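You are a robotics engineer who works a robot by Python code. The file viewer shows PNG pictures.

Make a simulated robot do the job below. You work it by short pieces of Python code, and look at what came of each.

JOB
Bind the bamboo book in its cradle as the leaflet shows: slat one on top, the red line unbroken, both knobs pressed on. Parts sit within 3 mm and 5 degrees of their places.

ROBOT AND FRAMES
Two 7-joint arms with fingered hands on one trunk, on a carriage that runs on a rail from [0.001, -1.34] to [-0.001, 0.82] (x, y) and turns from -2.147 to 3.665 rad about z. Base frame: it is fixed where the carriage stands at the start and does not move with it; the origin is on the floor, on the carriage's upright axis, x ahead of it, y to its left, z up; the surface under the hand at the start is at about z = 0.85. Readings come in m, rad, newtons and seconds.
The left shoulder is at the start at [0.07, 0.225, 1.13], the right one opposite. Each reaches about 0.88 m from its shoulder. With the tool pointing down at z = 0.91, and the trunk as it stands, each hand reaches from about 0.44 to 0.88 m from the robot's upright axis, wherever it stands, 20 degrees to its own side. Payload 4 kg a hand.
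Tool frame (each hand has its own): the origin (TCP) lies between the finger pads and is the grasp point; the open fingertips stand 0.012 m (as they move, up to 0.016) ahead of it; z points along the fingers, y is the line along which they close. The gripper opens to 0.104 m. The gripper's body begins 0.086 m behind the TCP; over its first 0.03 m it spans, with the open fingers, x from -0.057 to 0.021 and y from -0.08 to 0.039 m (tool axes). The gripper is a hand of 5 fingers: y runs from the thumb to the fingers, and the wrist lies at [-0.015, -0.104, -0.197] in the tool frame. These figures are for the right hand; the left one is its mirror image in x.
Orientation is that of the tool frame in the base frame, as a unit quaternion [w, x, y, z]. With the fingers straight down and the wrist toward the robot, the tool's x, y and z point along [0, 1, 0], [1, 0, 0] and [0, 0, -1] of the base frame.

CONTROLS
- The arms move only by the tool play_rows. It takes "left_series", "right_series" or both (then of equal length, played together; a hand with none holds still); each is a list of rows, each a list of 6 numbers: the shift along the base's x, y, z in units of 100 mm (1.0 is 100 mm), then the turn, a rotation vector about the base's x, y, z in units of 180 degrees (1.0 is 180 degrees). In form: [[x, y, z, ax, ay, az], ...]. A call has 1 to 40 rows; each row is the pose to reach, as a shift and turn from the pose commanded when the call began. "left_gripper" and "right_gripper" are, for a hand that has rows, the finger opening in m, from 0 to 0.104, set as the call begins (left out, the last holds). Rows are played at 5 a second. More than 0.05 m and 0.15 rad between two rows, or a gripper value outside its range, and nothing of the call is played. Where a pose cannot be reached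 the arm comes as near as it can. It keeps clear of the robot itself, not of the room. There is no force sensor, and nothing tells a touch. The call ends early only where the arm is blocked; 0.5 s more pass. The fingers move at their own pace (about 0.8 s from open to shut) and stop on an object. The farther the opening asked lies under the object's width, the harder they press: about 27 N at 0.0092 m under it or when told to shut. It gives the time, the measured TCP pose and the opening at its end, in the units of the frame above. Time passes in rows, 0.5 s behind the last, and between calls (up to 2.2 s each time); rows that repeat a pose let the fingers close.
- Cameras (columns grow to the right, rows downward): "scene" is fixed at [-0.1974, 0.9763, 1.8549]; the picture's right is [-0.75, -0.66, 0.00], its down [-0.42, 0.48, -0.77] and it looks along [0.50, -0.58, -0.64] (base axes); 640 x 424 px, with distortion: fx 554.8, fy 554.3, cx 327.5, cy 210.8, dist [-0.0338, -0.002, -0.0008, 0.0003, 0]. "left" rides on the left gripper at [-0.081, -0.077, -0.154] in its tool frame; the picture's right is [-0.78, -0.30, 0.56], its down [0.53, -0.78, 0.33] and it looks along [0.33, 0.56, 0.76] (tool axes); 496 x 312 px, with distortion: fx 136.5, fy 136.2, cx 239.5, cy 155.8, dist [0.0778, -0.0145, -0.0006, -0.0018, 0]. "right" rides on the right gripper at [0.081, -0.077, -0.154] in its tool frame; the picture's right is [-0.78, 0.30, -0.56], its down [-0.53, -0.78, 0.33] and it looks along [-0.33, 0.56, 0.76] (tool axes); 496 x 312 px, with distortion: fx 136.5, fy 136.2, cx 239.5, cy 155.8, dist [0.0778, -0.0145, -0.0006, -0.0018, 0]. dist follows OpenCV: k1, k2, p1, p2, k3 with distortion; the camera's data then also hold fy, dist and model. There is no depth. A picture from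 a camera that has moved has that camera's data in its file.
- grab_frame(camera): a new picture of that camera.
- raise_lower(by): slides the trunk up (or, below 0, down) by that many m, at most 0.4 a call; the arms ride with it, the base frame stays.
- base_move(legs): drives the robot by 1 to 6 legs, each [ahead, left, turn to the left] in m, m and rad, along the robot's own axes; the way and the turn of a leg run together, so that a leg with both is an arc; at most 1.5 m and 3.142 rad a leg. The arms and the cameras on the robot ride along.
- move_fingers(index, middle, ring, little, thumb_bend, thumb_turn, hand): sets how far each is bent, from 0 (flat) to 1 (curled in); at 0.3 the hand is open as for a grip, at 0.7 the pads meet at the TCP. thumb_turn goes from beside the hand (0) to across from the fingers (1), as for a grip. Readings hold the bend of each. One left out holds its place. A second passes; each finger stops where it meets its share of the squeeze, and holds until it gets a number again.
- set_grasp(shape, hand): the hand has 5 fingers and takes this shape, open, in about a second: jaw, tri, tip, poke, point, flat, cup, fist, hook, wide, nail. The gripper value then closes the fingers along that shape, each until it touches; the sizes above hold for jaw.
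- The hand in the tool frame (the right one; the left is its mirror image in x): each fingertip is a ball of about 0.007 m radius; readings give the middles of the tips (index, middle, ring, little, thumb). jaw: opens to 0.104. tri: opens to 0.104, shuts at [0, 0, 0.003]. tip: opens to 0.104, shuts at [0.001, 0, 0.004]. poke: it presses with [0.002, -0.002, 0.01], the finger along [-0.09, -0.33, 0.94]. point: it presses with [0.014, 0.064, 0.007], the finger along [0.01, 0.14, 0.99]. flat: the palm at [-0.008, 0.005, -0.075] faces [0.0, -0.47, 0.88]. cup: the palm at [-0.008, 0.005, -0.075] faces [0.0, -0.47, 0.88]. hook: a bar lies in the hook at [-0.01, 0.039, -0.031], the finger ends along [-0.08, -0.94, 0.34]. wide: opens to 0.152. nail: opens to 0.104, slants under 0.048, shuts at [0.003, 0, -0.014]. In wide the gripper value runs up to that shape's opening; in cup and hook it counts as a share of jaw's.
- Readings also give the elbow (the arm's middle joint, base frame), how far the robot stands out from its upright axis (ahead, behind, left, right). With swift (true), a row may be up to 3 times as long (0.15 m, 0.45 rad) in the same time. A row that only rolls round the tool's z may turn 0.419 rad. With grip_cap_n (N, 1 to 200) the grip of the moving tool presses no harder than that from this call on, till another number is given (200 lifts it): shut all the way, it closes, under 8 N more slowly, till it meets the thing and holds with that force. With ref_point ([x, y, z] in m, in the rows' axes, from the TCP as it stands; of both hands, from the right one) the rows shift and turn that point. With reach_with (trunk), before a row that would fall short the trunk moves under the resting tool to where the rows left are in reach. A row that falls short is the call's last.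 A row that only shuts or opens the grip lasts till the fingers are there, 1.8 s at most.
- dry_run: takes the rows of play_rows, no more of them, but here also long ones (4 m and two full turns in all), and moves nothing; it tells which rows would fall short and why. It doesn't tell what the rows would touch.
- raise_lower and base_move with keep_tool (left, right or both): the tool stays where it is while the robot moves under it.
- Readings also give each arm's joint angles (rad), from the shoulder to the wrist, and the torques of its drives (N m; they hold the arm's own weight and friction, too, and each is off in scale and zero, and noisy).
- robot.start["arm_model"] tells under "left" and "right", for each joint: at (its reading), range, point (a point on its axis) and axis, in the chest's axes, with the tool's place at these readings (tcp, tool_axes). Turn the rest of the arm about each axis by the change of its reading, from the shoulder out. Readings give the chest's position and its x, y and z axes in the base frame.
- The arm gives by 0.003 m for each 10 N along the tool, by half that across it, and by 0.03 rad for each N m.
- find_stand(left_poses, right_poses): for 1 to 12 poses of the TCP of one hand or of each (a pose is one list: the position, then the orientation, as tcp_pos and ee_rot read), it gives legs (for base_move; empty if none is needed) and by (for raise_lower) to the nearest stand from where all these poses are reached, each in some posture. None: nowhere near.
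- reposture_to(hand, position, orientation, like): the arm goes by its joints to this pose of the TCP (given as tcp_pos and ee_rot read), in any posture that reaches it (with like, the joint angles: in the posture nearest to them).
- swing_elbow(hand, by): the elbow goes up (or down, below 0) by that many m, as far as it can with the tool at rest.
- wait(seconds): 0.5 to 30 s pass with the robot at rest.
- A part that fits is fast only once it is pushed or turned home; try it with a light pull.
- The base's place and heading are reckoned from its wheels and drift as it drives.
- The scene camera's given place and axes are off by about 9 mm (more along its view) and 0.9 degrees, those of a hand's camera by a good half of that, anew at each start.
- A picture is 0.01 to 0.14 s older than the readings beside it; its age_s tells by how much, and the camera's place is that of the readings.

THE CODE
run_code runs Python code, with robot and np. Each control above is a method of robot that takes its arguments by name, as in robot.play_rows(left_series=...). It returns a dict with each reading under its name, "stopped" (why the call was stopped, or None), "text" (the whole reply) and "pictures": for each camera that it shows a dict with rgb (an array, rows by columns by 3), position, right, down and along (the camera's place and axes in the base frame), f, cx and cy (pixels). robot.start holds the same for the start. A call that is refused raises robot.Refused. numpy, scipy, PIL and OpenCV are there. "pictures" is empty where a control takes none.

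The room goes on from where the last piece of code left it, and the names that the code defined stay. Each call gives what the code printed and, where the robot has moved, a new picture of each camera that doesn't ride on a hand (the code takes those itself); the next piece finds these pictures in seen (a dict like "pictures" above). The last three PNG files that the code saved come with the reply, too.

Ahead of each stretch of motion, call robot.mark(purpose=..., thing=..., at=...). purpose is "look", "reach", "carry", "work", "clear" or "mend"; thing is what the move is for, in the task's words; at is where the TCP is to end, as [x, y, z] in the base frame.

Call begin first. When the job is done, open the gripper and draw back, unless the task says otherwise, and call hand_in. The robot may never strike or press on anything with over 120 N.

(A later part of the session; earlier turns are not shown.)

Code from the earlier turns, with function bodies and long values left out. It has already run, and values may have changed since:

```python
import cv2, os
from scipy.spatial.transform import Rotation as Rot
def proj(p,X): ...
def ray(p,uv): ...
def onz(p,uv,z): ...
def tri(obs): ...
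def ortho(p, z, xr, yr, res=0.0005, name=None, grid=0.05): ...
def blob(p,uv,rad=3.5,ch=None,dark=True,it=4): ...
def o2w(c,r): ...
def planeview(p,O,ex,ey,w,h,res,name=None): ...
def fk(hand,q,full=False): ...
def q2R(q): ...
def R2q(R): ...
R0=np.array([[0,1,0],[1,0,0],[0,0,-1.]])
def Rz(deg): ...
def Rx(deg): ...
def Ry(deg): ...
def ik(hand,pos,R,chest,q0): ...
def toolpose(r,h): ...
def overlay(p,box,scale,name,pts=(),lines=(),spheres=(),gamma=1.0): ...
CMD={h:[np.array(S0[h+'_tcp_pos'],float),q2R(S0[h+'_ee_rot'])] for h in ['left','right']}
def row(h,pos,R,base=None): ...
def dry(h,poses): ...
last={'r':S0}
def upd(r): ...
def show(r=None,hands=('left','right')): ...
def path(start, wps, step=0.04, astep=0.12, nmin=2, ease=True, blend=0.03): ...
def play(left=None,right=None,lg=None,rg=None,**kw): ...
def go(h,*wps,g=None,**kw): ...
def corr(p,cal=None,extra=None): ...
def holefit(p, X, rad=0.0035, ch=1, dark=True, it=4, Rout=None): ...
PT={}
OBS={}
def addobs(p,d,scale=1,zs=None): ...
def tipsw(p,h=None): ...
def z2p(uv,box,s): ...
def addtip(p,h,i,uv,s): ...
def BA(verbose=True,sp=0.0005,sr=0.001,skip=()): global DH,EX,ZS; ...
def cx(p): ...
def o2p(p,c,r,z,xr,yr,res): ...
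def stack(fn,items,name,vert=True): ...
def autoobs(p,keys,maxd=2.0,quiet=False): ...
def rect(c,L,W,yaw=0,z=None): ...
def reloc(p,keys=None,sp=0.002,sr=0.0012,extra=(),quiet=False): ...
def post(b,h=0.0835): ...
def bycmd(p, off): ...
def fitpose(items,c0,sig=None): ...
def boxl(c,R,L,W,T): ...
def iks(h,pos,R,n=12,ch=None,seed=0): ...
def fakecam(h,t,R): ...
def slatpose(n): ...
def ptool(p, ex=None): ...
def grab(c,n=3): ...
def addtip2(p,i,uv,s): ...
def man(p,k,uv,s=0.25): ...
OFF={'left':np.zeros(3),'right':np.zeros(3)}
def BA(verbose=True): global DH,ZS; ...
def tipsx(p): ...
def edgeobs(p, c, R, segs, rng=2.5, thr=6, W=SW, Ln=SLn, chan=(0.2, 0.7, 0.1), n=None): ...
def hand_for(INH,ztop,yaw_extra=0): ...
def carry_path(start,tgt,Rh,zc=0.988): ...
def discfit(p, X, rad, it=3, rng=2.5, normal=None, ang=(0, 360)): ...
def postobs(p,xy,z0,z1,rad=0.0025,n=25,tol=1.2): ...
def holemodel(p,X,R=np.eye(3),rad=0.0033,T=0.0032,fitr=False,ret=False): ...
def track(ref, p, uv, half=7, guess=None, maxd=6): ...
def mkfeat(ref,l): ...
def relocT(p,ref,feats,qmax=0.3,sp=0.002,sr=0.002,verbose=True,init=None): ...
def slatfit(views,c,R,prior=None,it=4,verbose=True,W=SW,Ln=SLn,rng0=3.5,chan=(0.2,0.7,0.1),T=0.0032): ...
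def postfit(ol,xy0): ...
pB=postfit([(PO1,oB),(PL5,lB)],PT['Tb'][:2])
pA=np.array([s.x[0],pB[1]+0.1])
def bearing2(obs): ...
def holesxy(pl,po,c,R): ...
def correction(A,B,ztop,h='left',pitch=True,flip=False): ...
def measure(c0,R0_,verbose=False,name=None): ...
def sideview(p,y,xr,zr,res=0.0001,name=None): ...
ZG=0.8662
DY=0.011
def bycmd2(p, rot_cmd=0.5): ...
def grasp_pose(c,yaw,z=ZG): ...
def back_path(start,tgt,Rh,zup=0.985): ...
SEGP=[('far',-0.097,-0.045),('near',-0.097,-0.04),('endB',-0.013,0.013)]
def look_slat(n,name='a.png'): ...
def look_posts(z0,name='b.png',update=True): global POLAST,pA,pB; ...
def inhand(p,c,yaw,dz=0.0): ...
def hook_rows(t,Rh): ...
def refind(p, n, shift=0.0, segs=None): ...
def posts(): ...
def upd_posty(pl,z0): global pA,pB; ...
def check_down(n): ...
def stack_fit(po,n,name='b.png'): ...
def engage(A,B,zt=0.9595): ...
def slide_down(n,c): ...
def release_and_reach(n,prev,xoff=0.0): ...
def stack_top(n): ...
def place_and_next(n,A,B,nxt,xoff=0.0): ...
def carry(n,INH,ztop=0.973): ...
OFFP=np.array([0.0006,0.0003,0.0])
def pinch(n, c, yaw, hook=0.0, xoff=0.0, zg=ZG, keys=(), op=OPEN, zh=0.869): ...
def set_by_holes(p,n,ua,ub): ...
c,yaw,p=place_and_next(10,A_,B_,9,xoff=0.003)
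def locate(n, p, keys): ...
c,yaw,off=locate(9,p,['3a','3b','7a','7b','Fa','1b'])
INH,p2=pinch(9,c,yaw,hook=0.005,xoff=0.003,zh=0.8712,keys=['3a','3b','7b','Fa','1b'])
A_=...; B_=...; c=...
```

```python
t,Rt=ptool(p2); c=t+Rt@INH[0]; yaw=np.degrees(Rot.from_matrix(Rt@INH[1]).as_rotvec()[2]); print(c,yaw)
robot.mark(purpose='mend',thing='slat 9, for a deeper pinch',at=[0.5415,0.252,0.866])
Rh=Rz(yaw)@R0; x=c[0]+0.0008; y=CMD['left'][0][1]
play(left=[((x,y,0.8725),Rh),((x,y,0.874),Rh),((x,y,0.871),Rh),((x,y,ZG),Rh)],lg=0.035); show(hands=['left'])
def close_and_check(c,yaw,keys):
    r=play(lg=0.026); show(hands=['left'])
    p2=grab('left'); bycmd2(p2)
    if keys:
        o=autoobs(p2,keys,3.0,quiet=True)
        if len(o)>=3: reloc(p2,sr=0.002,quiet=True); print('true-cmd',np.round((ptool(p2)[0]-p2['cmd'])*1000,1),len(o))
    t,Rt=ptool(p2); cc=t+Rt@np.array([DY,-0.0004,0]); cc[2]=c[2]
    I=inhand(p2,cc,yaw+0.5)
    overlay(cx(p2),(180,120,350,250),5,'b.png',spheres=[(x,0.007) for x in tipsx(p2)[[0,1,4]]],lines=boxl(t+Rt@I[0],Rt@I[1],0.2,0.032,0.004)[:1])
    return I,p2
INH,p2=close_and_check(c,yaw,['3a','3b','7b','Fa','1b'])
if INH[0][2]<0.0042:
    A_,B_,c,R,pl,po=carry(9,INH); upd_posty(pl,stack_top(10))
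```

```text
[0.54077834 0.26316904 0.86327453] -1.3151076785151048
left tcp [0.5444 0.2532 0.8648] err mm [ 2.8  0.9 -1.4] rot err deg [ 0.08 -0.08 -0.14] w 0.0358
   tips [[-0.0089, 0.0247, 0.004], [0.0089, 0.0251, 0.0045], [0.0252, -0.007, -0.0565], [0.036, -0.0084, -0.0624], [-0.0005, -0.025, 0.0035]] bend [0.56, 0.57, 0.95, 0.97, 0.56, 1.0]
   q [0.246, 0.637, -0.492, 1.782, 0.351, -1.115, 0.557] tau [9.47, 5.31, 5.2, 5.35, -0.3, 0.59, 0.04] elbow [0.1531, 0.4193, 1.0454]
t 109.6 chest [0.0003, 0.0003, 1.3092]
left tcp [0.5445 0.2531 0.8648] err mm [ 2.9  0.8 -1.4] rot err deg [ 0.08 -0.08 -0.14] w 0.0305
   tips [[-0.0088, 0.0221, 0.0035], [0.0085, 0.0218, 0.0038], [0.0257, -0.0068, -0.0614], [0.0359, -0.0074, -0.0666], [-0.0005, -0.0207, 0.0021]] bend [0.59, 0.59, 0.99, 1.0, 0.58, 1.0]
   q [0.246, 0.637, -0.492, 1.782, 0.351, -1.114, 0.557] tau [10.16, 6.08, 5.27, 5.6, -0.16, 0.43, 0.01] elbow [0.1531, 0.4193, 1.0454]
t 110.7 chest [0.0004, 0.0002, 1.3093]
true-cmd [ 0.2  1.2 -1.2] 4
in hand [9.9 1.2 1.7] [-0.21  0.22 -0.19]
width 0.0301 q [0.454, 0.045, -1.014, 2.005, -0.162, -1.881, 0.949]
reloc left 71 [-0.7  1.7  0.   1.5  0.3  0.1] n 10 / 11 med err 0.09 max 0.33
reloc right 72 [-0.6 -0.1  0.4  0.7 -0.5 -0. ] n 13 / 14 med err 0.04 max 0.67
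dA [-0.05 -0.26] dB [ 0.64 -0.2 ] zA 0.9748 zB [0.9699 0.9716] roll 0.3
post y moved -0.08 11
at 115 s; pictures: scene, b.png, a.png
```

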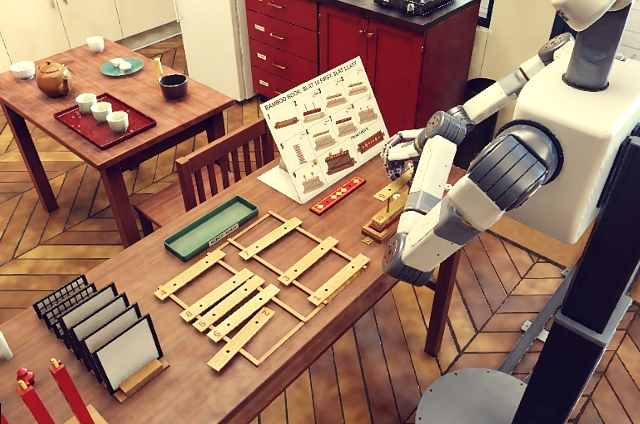

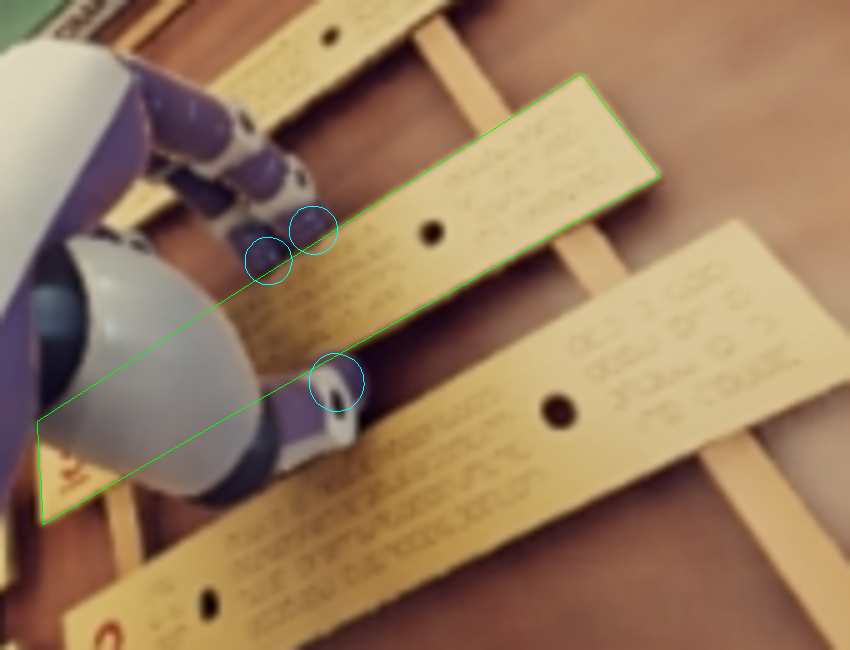

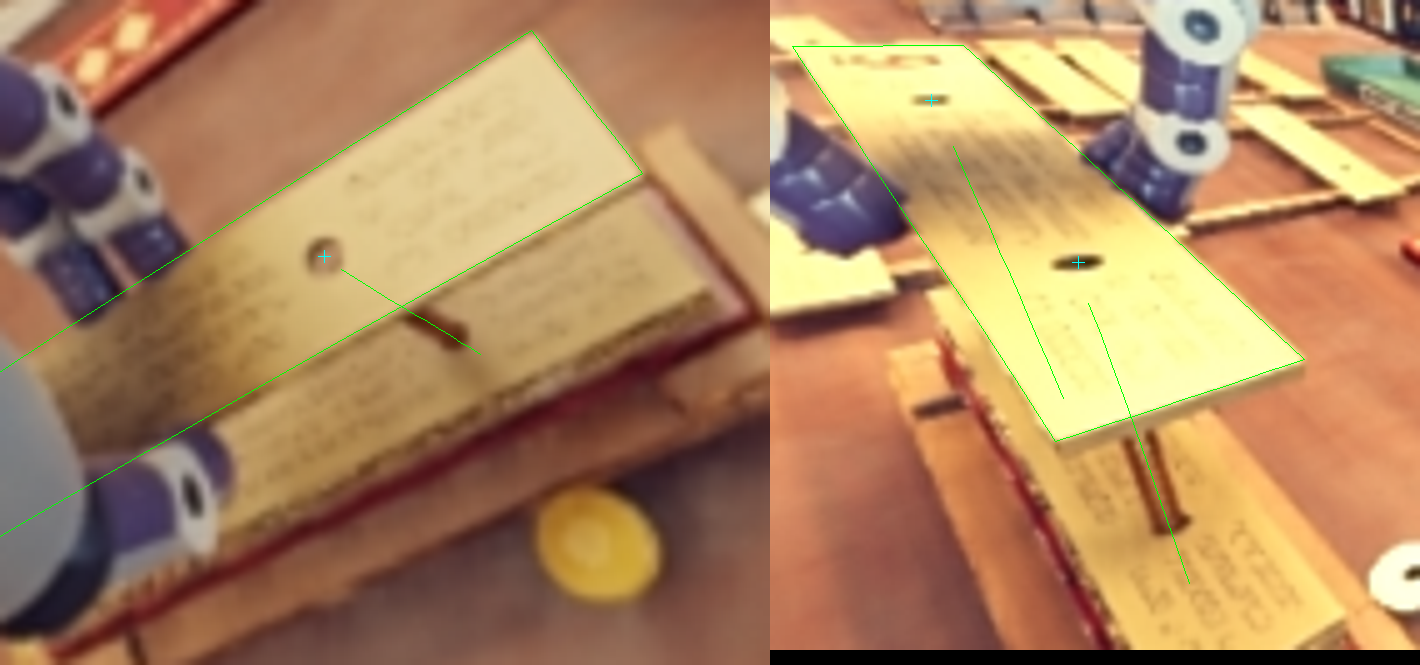

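```python
def carry(n,INH,ztop=0.973):
    pc,py=posts(); yh=py-np.degrees(Rot.from_matrix(R0@INH[1]).as_rotvec()[2]); Rh=Rx(float(np.clip((INH[0][2]-0.0018)*1400,0,2)))@Rz(yh)@R0
    tgt=np.r_[pc[:2],ztop]-Rh@INH[0]-OFFP
    ps=carry_path(CMD['left'],tgt,Rh); tx=robot.dry_run(left_series=[row('left',*q) for q in ps])['text']
    if 'every row' not in tx: print(tx); return
    robot.mark(purpose='carry',thing=f'slat {n} onto the posts',at=np.r_[tgt[:2],stack_top(n)+0.004].round(3).tolist())
    play(left=ps); r=last['r']; print('width',r['left_gripper_width'],'q',r['left_joint angles'])
    return measure(np.r_[pc[:2],ztop+0.001],Rz(py),False,'a.png')
c,yaw,p=place_and_next(9,A_,B_,8,xoff=0.003)
c,yaw,off=locate(8,p,['5a','5b','6b','7a','7b','3a','4b'])
print(slatpose(8),slatpose(5))
```

```text
engaged dA [-0.32  0.23] dB [0.15 0.23] z 0.9591 0.9591
down: err [ 0.5  1.  -0.7] [-0.08 -0.07  0.13] [8.62, -4.21, 3.03, 6.0, -0.5, 0.14, -0.01]
slat 8 seen - known mm [2.2 0.1 0. ] yaw -1.22 -0.91
reloc right 76 [-0.4 -0.7  1.6  0.5 -0.7 -0. ] n 14 / 14 med err 0.04 max 0.53
posts moved [(np.float64(-0.16), 22), (np.float64(-0.15), 24)] [0.4292 0.0163] [ 0.4294 -0.0837]
top slat 9 z 0.9063 expected 0.9054 xy off [-0.8 -0.7] rot [-0.2 -0.   0.1]
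reloc 75 [-0.8 -0.   0.8 -0.2 -0.3  0.3] rms 0.1 n 6
hand true-cmd [-1.7  0.7 -1. ] slat true - known [0.6 0.3 0. ] yaw -1.26
(array([0.57538254, 0.48361375, 0.86324175]), np.float64(-0.9052152660988935)) (array([0.53413551, 0.481435  , 0.8632325 ]), np.float64(1.536072281408727))
at 123 s; pictures: scene, c.png, a.png, b.png
```

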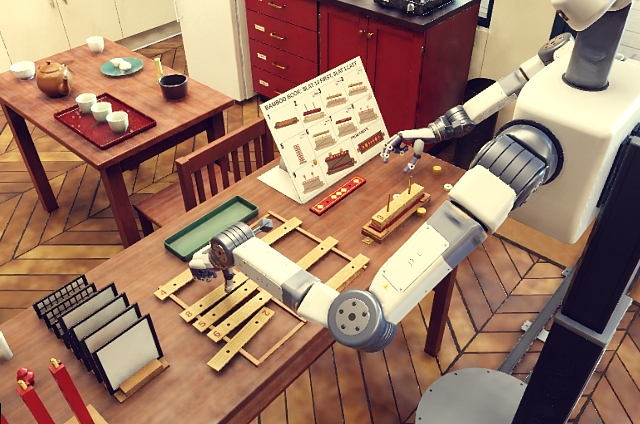

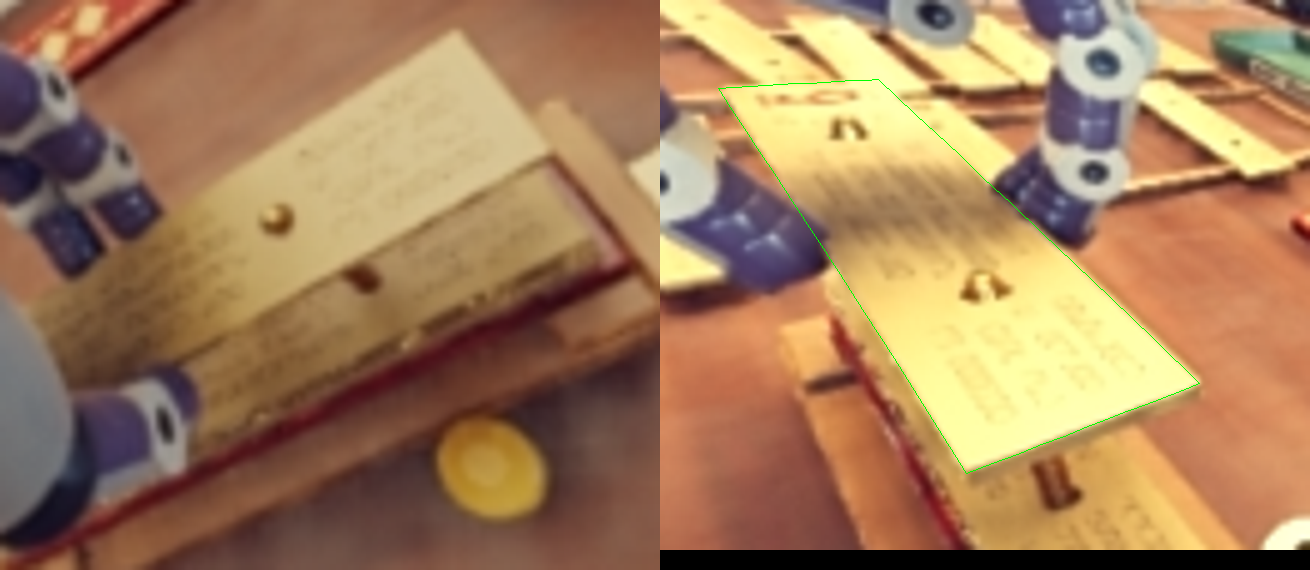

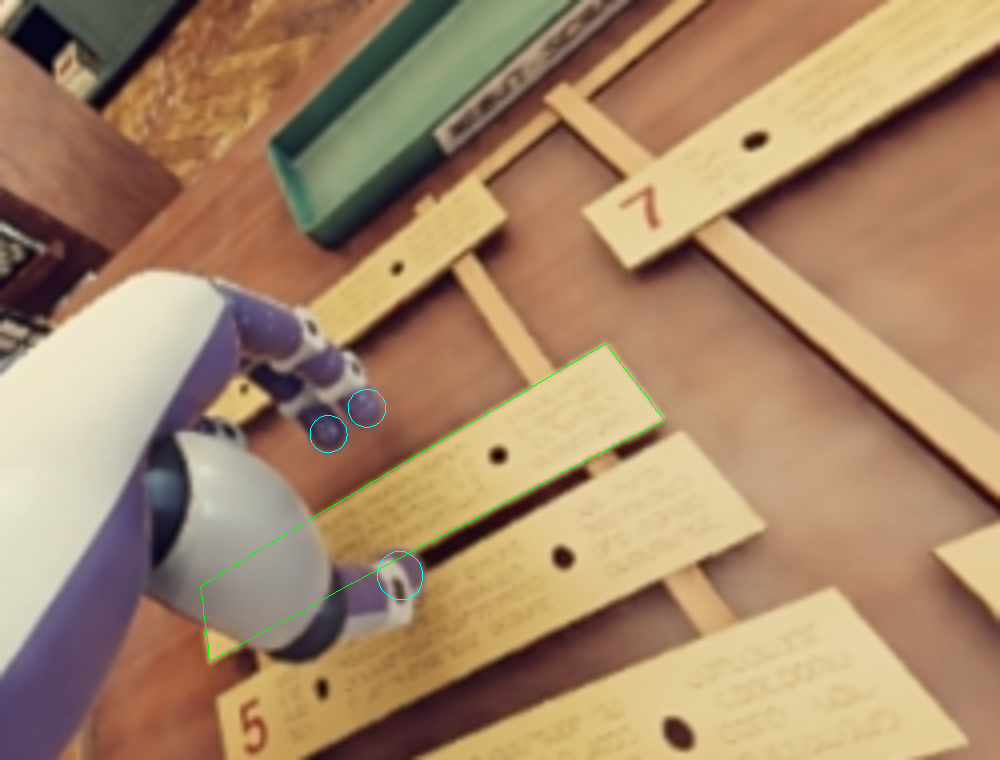

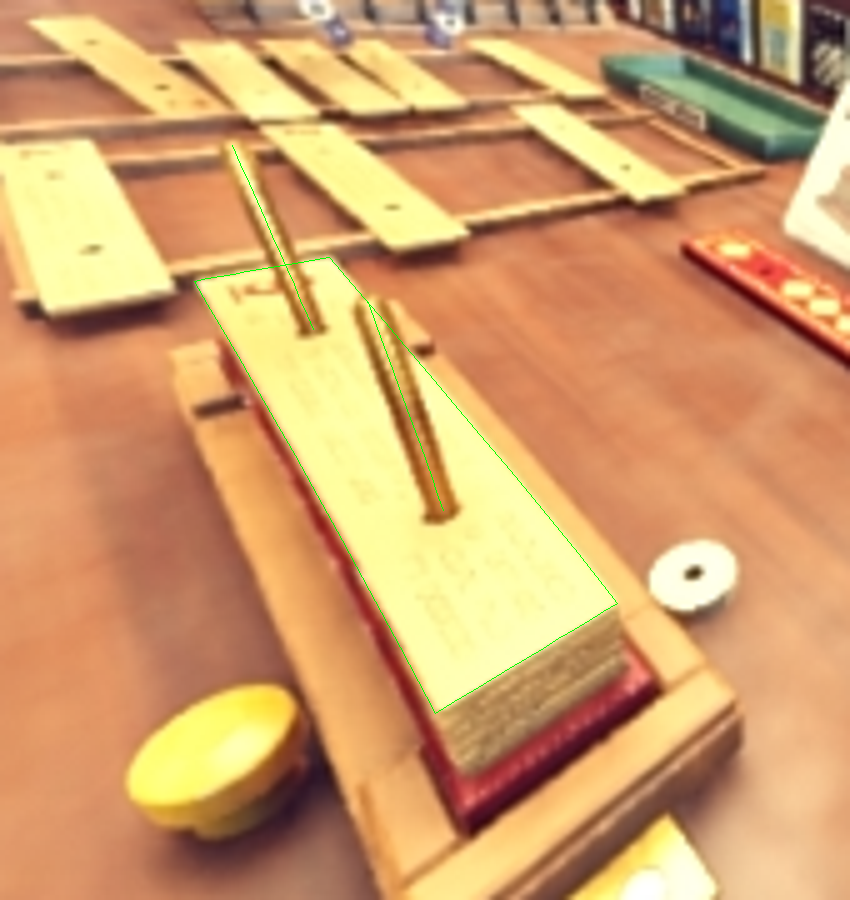

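```python
Rh=Rz(yaw-0.3)@R0; x=0.5808; y=c[1]-DY-OFF['left'][1]; zh=0.8722
play(left=[((x,y,0.887),Rh),((x,y,0.879),Rh),((x+0.0005,y,zh+0.0005),Rh),((x+0.005,y,zh),Rh),((x+0.0105,y,zh-0.0003),Rh),((x+0.0095,y,zh),Rh),((x+0.006,y,zh),Rh),((x+0.0056,y,0.869),Rh),((x+0.0056,y,ZG),Rh)],lg=0.035); show(hands=['left'])
tt,_=toolpose(last['r'],'left')
if tt[2]<ZG+0.0028:
    INH,p2=close_and_check(c,yaw-0.5,['5a','5b','6b','7a','7b','3a','4b'])
    if INH[0][2]<0.0042:
        A_,B_,c,R,pl,po=carry(8,INH); upd_posty(pl,stack_top(9)-0.003)
```

```text
left tcp [0.5887 0.471  0.8739] err mm [ 2.3 -1.1  7.7] rot err deg [-0.08  0.24  0.1 ] w 0.034
   tips [[-0.0087, 0.0241, 0.0046], [0.0086, 0.0238, 0.0036], [0.0246, -0.0063, -0.0545], [0.0363, -0.0073, -0.0624], [0.0008, -0.0259, 0.0028]] bend [0.56, 0.57, 0.95, 0.96, 0.57, 1.0]
   q [0.346, 0.836, -0.293, 1.302, 0.904, -0.88, -0.045] tau [6.03, 9.11, 2.6, 2.01, -0.09, -0.36, -0.06] elbow [0.1675, 0.4717, 1.0977]
t 124.7 chest [-0.0019, -0.0011, 1.3101]
at 125 s; pictures: scene
```

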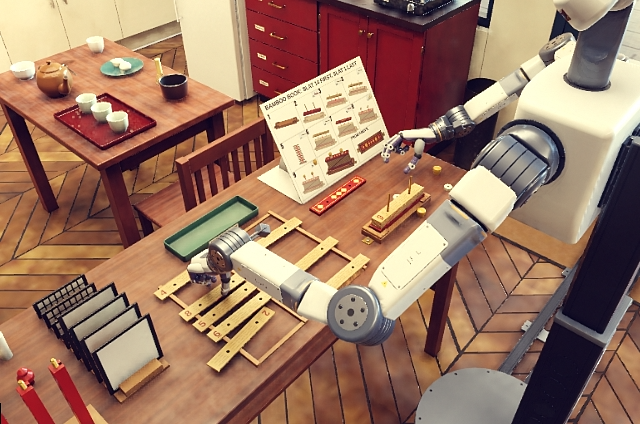

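```python
p2=grab('left'); EX[p2['id']]=np.zeros(6)
o=autoobs(p2,['5a','5b','6b','7a','7b','3a','4b'],3.0); reloc(p2,sr=0.002); print('true-cmd',np.round((ptool(p2)[0]-p2['cmd'])*1000,1))
refind(p2,8); print(slatpose(8),tipsx(p2)[[0,1,4]].round(4))
overlay(cx(p2),(180,120,350,250),7,'b.png',spheres=[(x,0.007) for x in tipsx(p2)[[0,1,4]]],lines=[rect(slatpose(k)[0],0.2,0.032,slatpose(k)[1]) for k in (8,5)]);
```

```text
{'5a': [0.05, -0.72], '5b': [0.23, -1.07], '6b': [0.83, -0.97], '7a': [0.51, -1.54], '4b': [0.08, -0.72]}
reloc 77 [-1.3  0.4 -0.6 -0.   1.5  0.7] rms 0.07 n 5
true-cmd [1.3 1.3 6.9]
slat 8 moved [ 3. -0.  0.] yaw -0.73
(array([0.57842572, 0.48361205, 0.86325761]), np.float64(-0.7349127713950288)) [[0.6116 0.4641 0.8685]
 [0.6117 0.4814 0.8695]
 [0.5618 0.4748 0.8702]]
at 125 s; pictures: b.png
```

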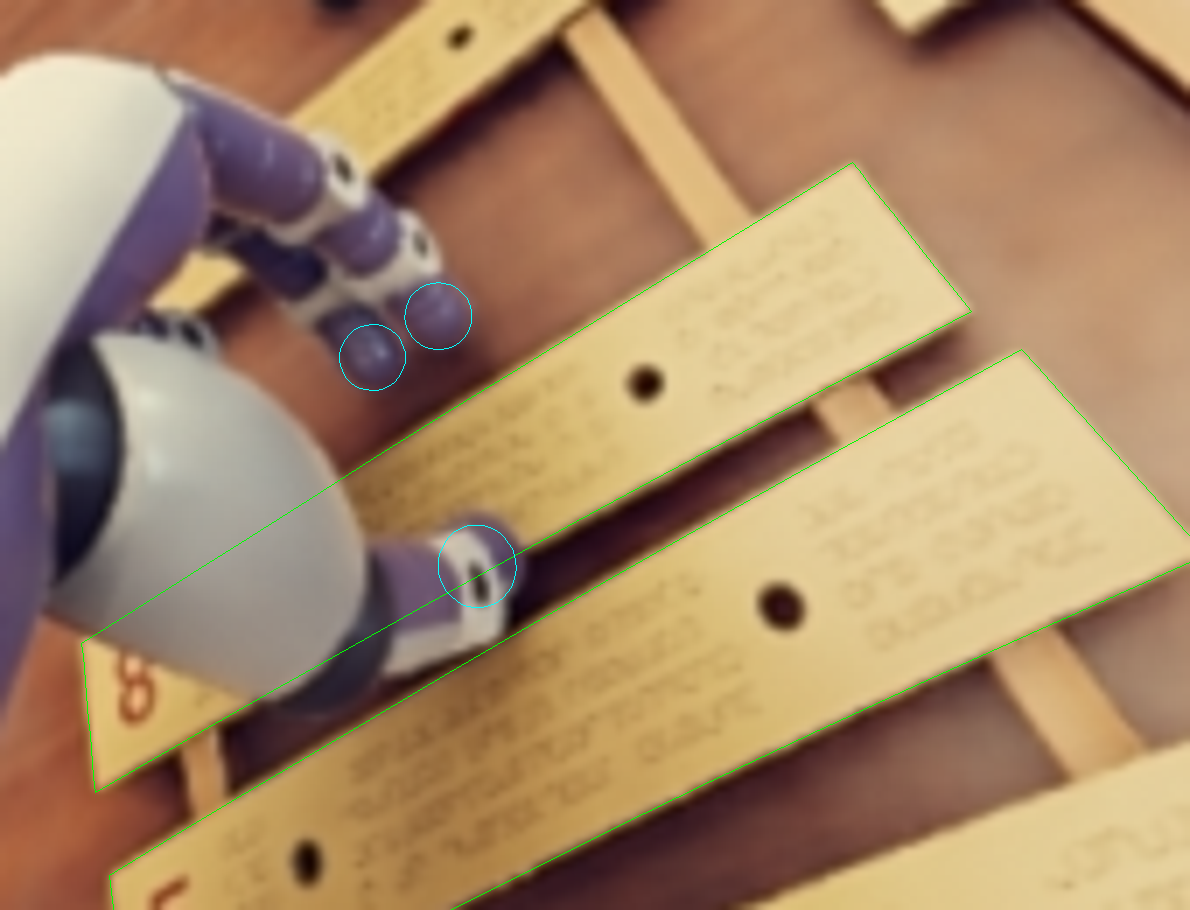

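```python
robot.mark(purpose='mend',thing='slat 8, for a deeper pinch',at=[0.585,0.472,0.866])
x=0.5816; y=CMD['left'][0][1]; Rh=CMD['left'][1]; zh=0.8698
play(left=[((x+0.003,y,0.8755),Rh),((x,y,0.875),Rh),((x,y,0.871),Rh),((x+0.0005,y,zh),Rh),((x+0.004,y,zh-0.0003),Rh),((x+0.0075,y,zh-0.0005),Rh),((x+0.0065,y,zh-0.0005),Rh),((x+0.004,y,zh-0.001),Rh),((x+0.0038,y,ZG),Rh)]); show(hands=['left'])
tt,_=toolpose(last['r'],'left')
if tt[2]<ZG+0.0028:
    INH,p2=close_and_check(c,yaw-0.5,['5a','5b','6b','7a','7b','3a','4b'])
    if INH[0][2]<0.0042:
        A_,B_,c,R,pl,po=carry(8,INH); upd_posty(pl,stack_top(9)-0.003)
```

```text
left tcp [0.5871 0.4736 0.8644] err mm [ 1.7  1.5 -1.8] rot err deg [-0.08  0.24  0.1 ] w 0.0334
   tips [[-0.0087, 0.0241, 0.0046], [0.0086, 0.0238, 0.0036], [0.0246, -0.0063, -0.0545], [0.0363, -0.0073, -0.0624], [0.0008, -0.0259, 0.0028]] bend [0.56, 0.57, 0.95, 0.96, 0.57, 1.0]
   q [0.333, 0.831, -0.293, 1.3, 0.901, -0.866, -0.047] tau [10.48, 11.53, 6.29, 4.56, 0.21, 0.69, -0.03] elbow [0.1639, 0.4718, 1.0953]
t 126.9 chest [-0.0005, 0.0003, 1.31]
left tcp [0.5869 0.4737 0.8644] err mm [ 1.5  1.6 -1.8] rot err deg [-0.08  0.24  0.1 ] w 0.0276
   tips [[-0.0084, 0.0207, 0.0042], [0.008, 0.0206, 0.0041], [0.0248, -0.0072, -0.0611], [0.0359, -0.0068, -0.0669], [0.0003, -0.0216, 0.003]] bend [0.59, 0.6, 0.99, 1.0, 0.59, 1.0]
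   q [0.333, 0.831, -0.293, 1.3, 0.901, -0.866, -0.047] tau [10.95, 11.56, 6.39, 4.75, 0.17, 0.64, -0.01] elbow [0.1639, 0.4718, 1.0953]
t 128.0 chest [-0.0007, 0.0003, 1.31]
true-cmd [ 0.9  1.2 -0.9] 4
in hand [10.6  0.5  1.9] [-0.08 -0.14 -0.29]
width 0.0261 q [0.436, 0.045, -0.998, 2.014, -0.159, -1.864, 0.949]
reloc left 79 [-0.3 -0.1  0.5 -0.3  0.4  0.8] n 11 / 11 med err 0.04 max 0.35
reloc right 80 [-0.7  0.8  0.3  1.  -0.4 -0.2] n 14 / 14 med err 0.05 max 0.85
dA [-1.76 -0.76] dB [-0.83 -0.74] zA 0.9715 zB [0.971  0.9732] roll 0.0
post y moved 0.39 10
at 133 s; pictures: scene, b.png, a.png
```

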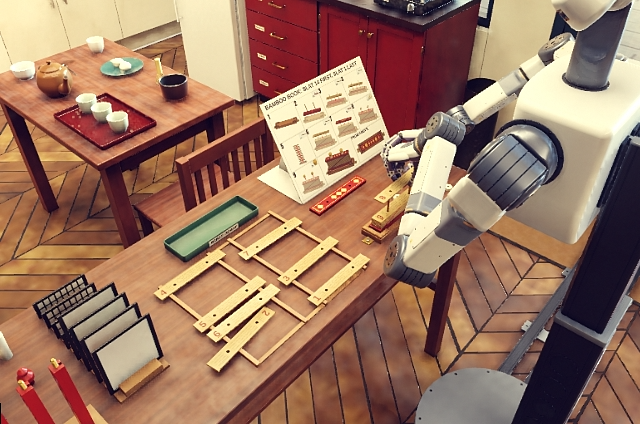

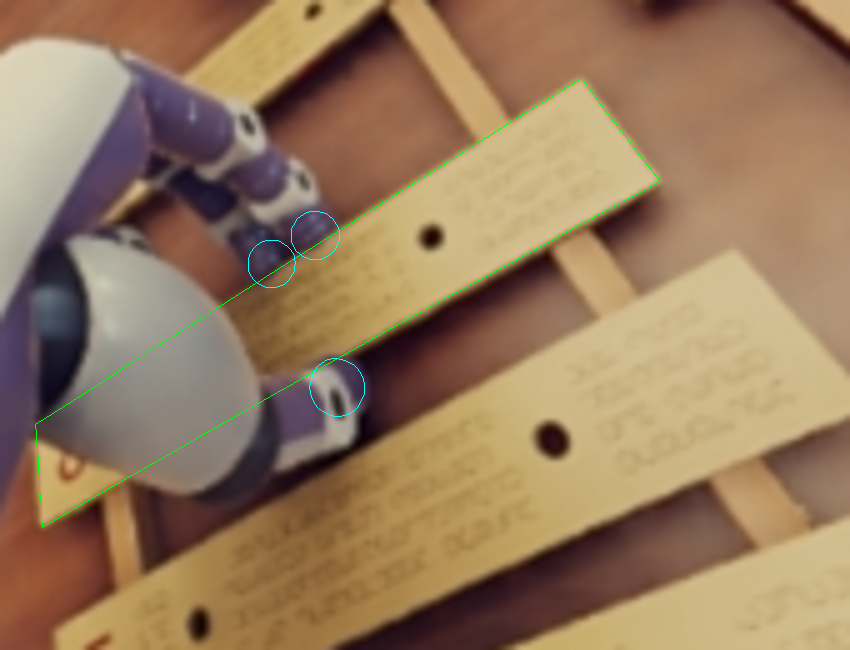

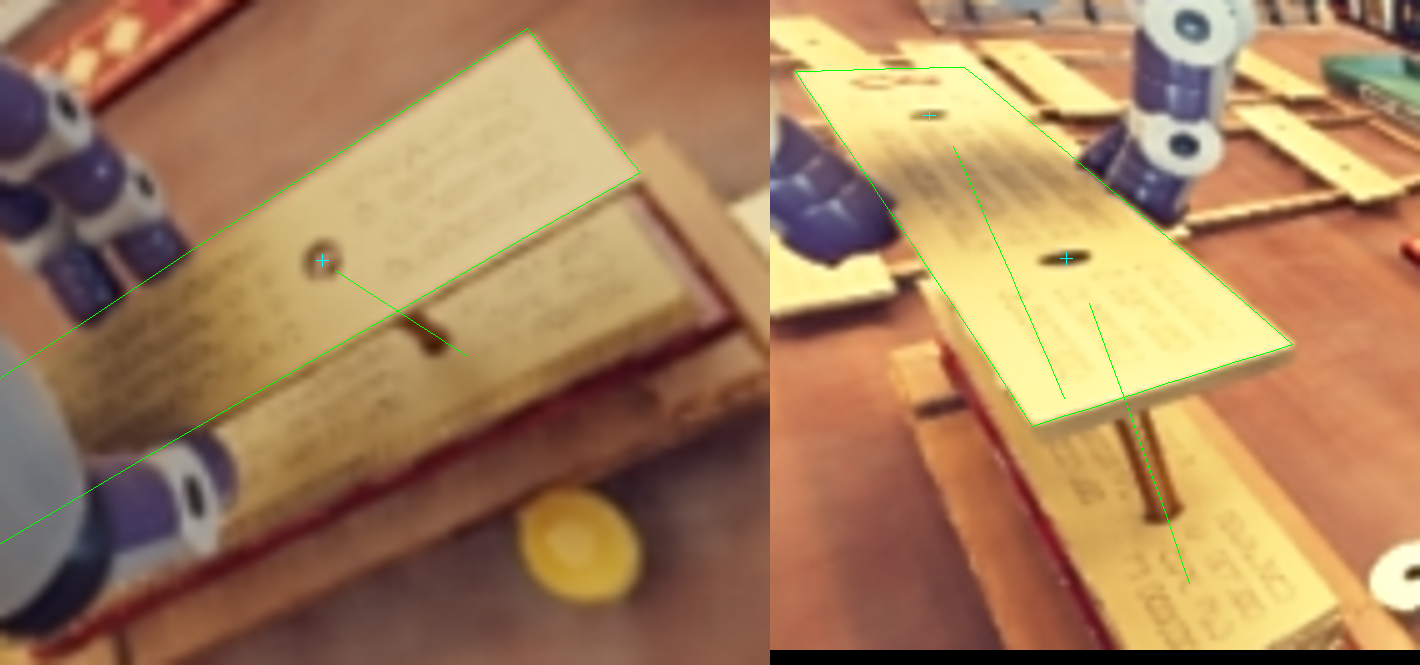

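```python
pA[1]-=0.00015; pB[1]-=0.00015
c,yaw,p=place_and_next(8,A_,B_,7)
os.replace('b.png','d.png')
def plain_pinch(n,c,yaw,keys,op=0.038,xoff=-0.0004,zg=ZG):
    t,Rh=grasp_pose(c,yaw,zg); t[0]+=xoff
    go('left',(t,Rh),step=0.012,g=op); tt,_=toolpose(last['r'],'left')
    if tt[2]>zg+0.0035: print('HIGH',tt); return None,None
    return close_and_check(c,yaw-0.5,keys)
INH,p2=plain_pinch(7,c,yaw,['3a','3b','Fa','Fb'])
if INH is not None and INH[0][2]<0.0042:
    A_,B_,c,R,pl,po=carry(7,INH)
```

```text
engaged dA [0.65 0.4 ] dB [0.17 0.41] z 0.9604 0.9585
down: err [ 0.8  0.8 -0.8] [ 0.08  0.17 -0.24] [8.82, -4.26, 3.02, 6.26, -0.53, 0.28, 0.02]
slat 7 seen - known mm [ 1.8 -1.7  0. ] yaw -2.73 -2.46
reloc right 84 [-0.4 -1.   1.4  0.4 -0.6 -0. ] n 14 / 14 med err 0.03 max 1.07
posts moved [(np.float64(0.16), 14), (np.float64(0.12), 25)] [0.4293 0.0164] [ 0.4296 -0.0836]
top slat 8 z 0.9117 expected 0.9095 xy off [-0.4 -1.3] rot [ 0.4 -0.1 -0.6]
left tcp [0.6231 0.2503 0.8658] err mm [ 0.5  0.8 -0.4] rot err deg [-0.   -0.16  0.3 ] w 0.0288
   tips [[-0.0091, 0.021, 0.0034], [0.0084, 0.0201, 0.0044], [0.0254, -0.0062, -0.0606], [0.0366, -0.0069, -0.0671], [-0.0001, -0.0217, 0.0022]] bend [0.59, 0.6, 0.99, 1.0, 0.58, 1.0]
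   q [0.461, 0.513, -0.518, 1.482, 0.408, -1.065, 0.407] tau [13.09, 4.74, 5.05, 5.88, -0.1, 0.5, 0.02] elbow [0.2169, 0.3835, 1.047]
t 142.4 chest [-0.0004, -0.0001, 1.3091]
in hand [12.  -0.5  2.3] [-0.04  0.1   2.04]
width 0.0271 q [0.447, 0.054, -1.0, 2.012, -0.136, -1.85, 0.92]
reloc left 86 [-1.  -0.3 -0.1  1.1  0.3  0.4] n 11 / 11 med err 0.06 max 0.65
reloc right 87 [-0.8 -0.1  0.4  0.7 -0.4 -0. ] n 14 / 14 med err 0.03 max 1.16
dA [ 0.2  -0.31] dB [-0.85 -0.23] zA 0.9693 zB [0.9715 0.9731] roll -0.3
at 147 s; pictures: scene, d.png, b.png, a.png
```

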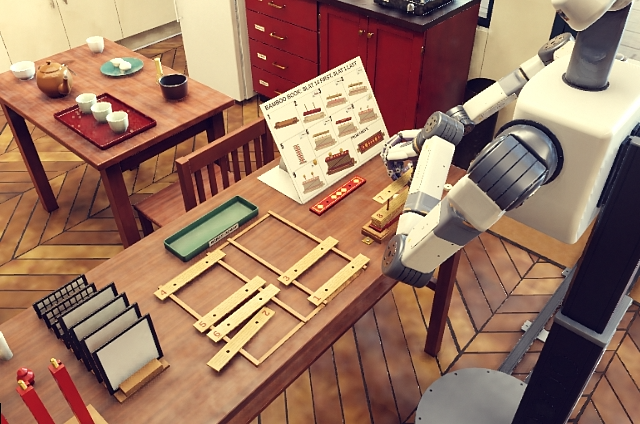

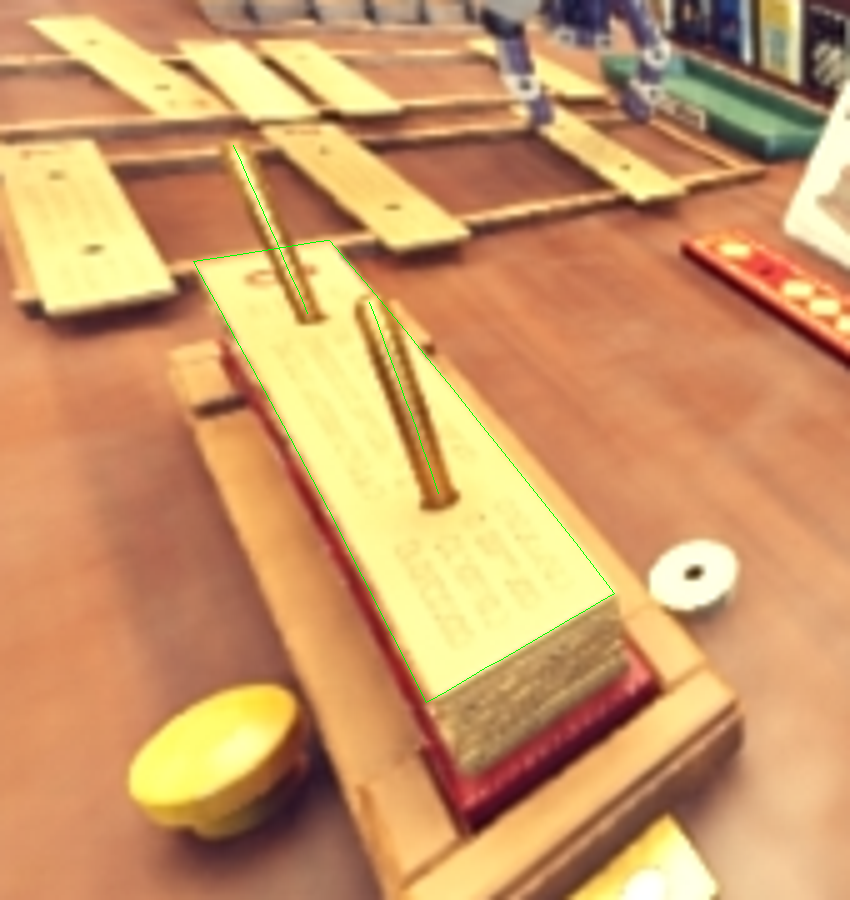

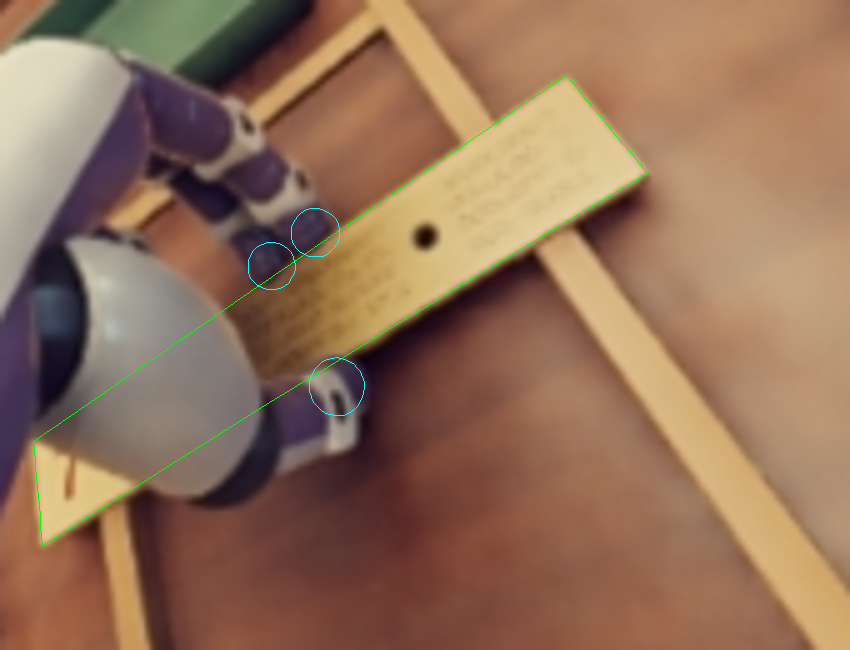

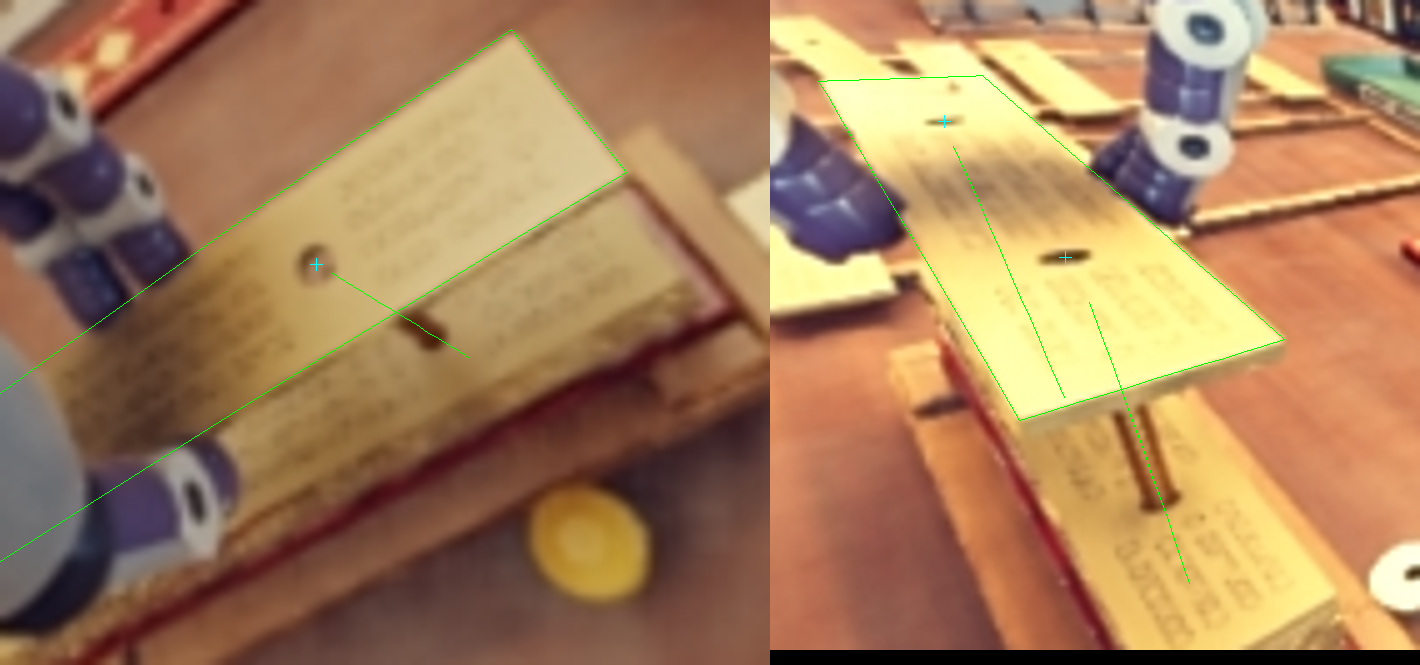

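```python
def stack_top(n): return 0.8806+0.0042*(15-n)
os.remove('d.png')
c,yaw,p=place_and_next(7,A_,B_,6)
c,yaw,off=locate(6,p,['5b','4b','3a','3b','1a','1b','4a'])
c2=(PT['2a']+PT['2b'])/2; d2=PT['2a']-PT['2b']; d2/=np.linalg.norm(d2); n2=np.cross(d2,[0,0,1]); n2/=np.linalg.norm(n2); R2=np.array([n2,d2,np.cross(n2,d2)]).T
print(c2,np.degrees(Rot.from_matrix(R2).as_rotvec()))
overlay(cx(p),(170,110,370,270),6,'a.png',lines=[rect(slatpose(k)[0],0.2,0.032,slatpose(k)[1]) for k in (6,5)]+boxl(c2,R2,0.2,0.032,0.004)[:1]);
```

```text
engaged dA [0.56 0.8 ] dB [0.77 0.84] z 0.9616 0.9589
down: err [ 1.   0.5 -0.4] [ 0.17  0.11 -0.15] [8.72, -5.61, 2.88, 5.87, -0.42, 0.36, 0.06]
slat 6 seen - known mm [-1.  -0.5  0. ] yaw 0.39 0.73
reloc right 91 [-0.6 -0.9  1.3  0.4 -0.6  0.1] n 14 / 14 med err 0.04 max 0.55
posts moved [(np.float64(-0.03), 16), (np.float64(-0.02), 25)] [0.4293 0.0164] [ 0.4295 -0.0836]
top slat 7 z 0.9226 expected 0.9142 xy off [ -1.3 -11.9] rot [-2.3 -0.1 -0.1]
reloc 90 [ 0.1 -0.7 -3.5 -1.  -0.  -1.5] rms 0.66 n 3
hand true-cmd [1.4 1.4 1.8] slat true - known [0.6 0.6 0. ] yaw 0.15
[0.43893162 0.5283394  0.86188023] [4.39646817 0.37012305 9.61961273]
at 154 s; pictures: scene, c.png, b.png, a.png
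```

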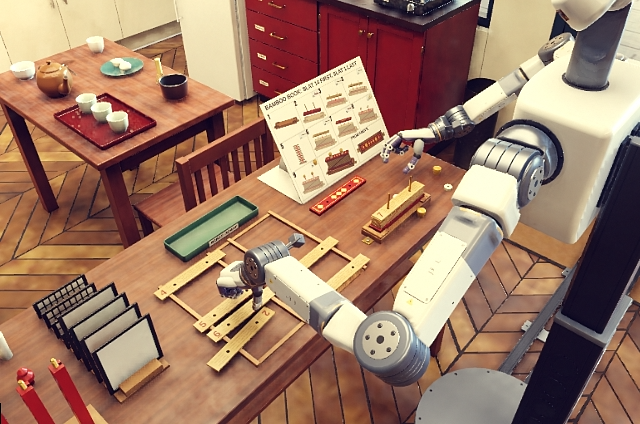

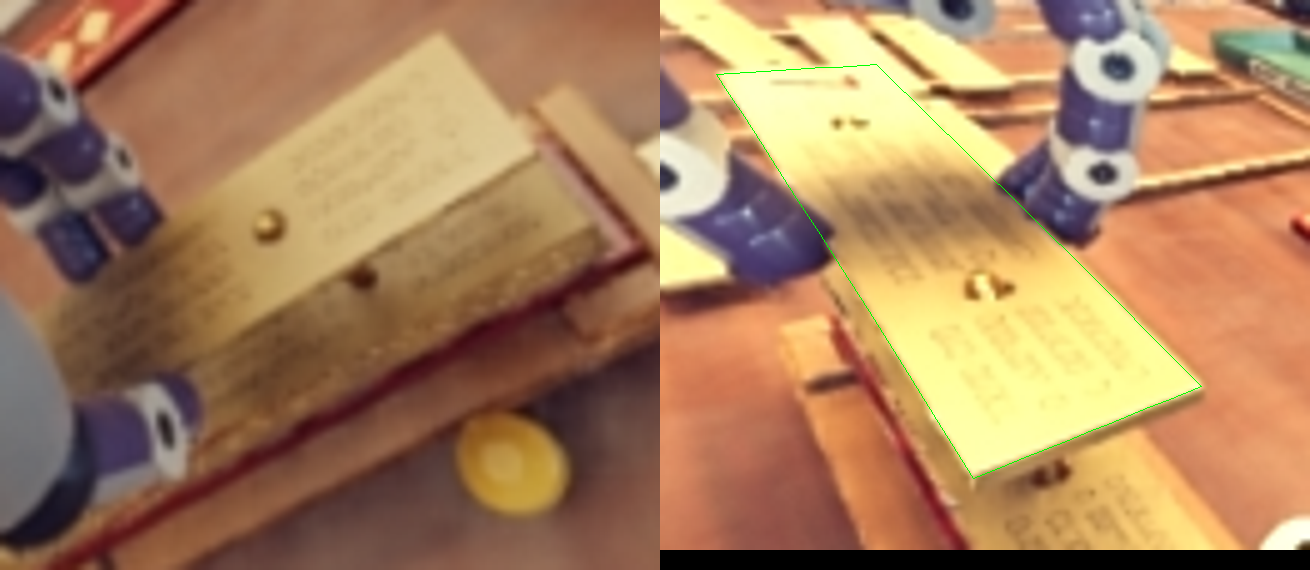

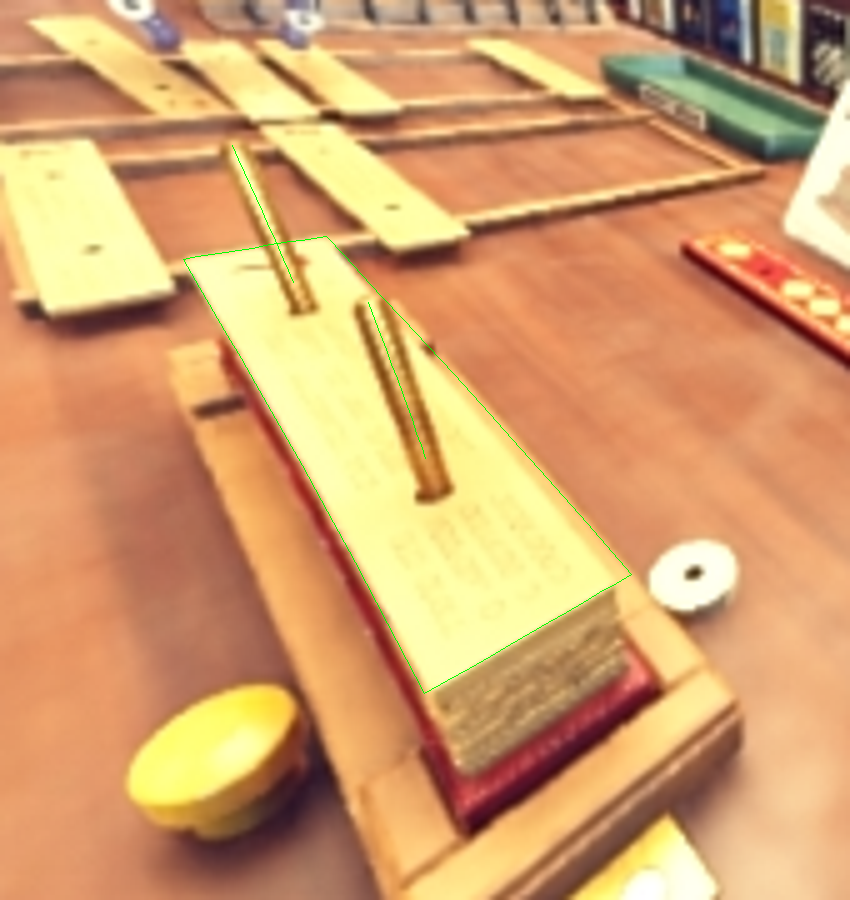

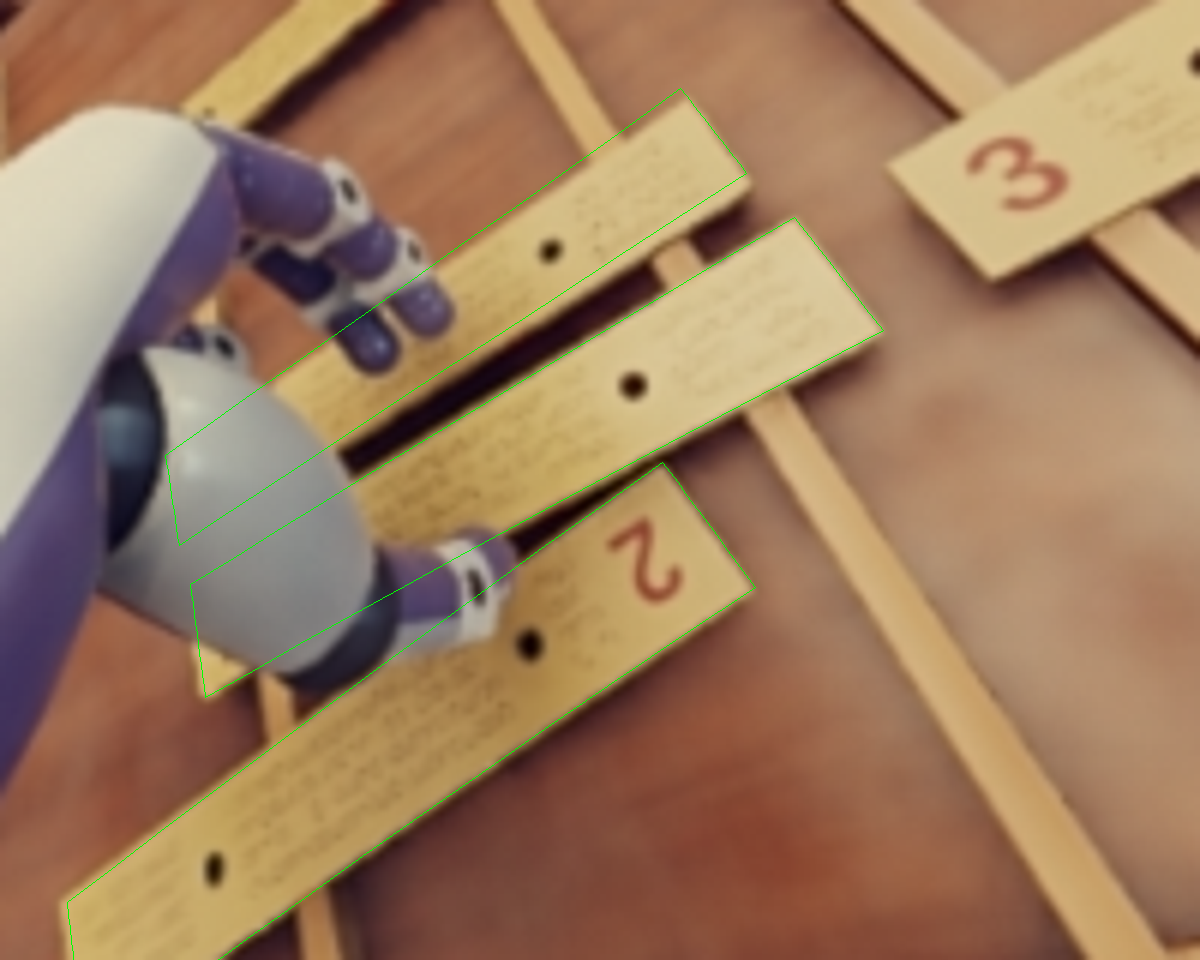

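```python
def zat(po,q,uv):
    c0,d=ray(cx(po),uv); d=d[0]; return (c0[2]+d[2]*np.linalg.norm(q-c0[:2])/np.linalg.norm(d[:2])).round(4)
print('slat 7 hole heights',zat(POLAST,pA,z2p((301,309),(50,90),5)),zat(POLAST,pB,z2p((433,492),(50,90),5)),'slat 8 before',zat(POLAST,pA,z2p((310,319),(50,90),5)),zat(POLAST,pB,z2p((439,501),(50,90),5)))
for k in [k for k in OBS if k[0]==p['id']]: OBS.pop(k)
bycmd2(p); c,yaw,off=locate(6,p,['2a','2b','4b','3a','3b','1a','6b'])
refind(p,5,segs=[('far',-0.097,-0.045),('near',-0.097,0.0),('endB',-0.013,0.013)]); print(slatpose(5),slatpose(6))
```

```text
slat 7 hole heights 0.9137 0.9126 slat 8 before 0.9099 0.9094
reloc 90 [-0.3 -0.  -1.5 -0.3  0.1 -0.9] rms 0.14 n 5
hand true-cmd [1.5 1.1 1. ] slat true - known [0.3 0.1 0. ] yaw 0.24
slat 5 moved [-3.4  0.1  0. ] yaw 1.22
(array([0.53076498, 0.48153935, 0.86324365]), np.float64(1.222141339209093)) (array([0.48721656, 0.47813229, 0.86319924]), np.float64(0.7334601578019541))
at 154 s; pictures: none, as the robot has not moved
```

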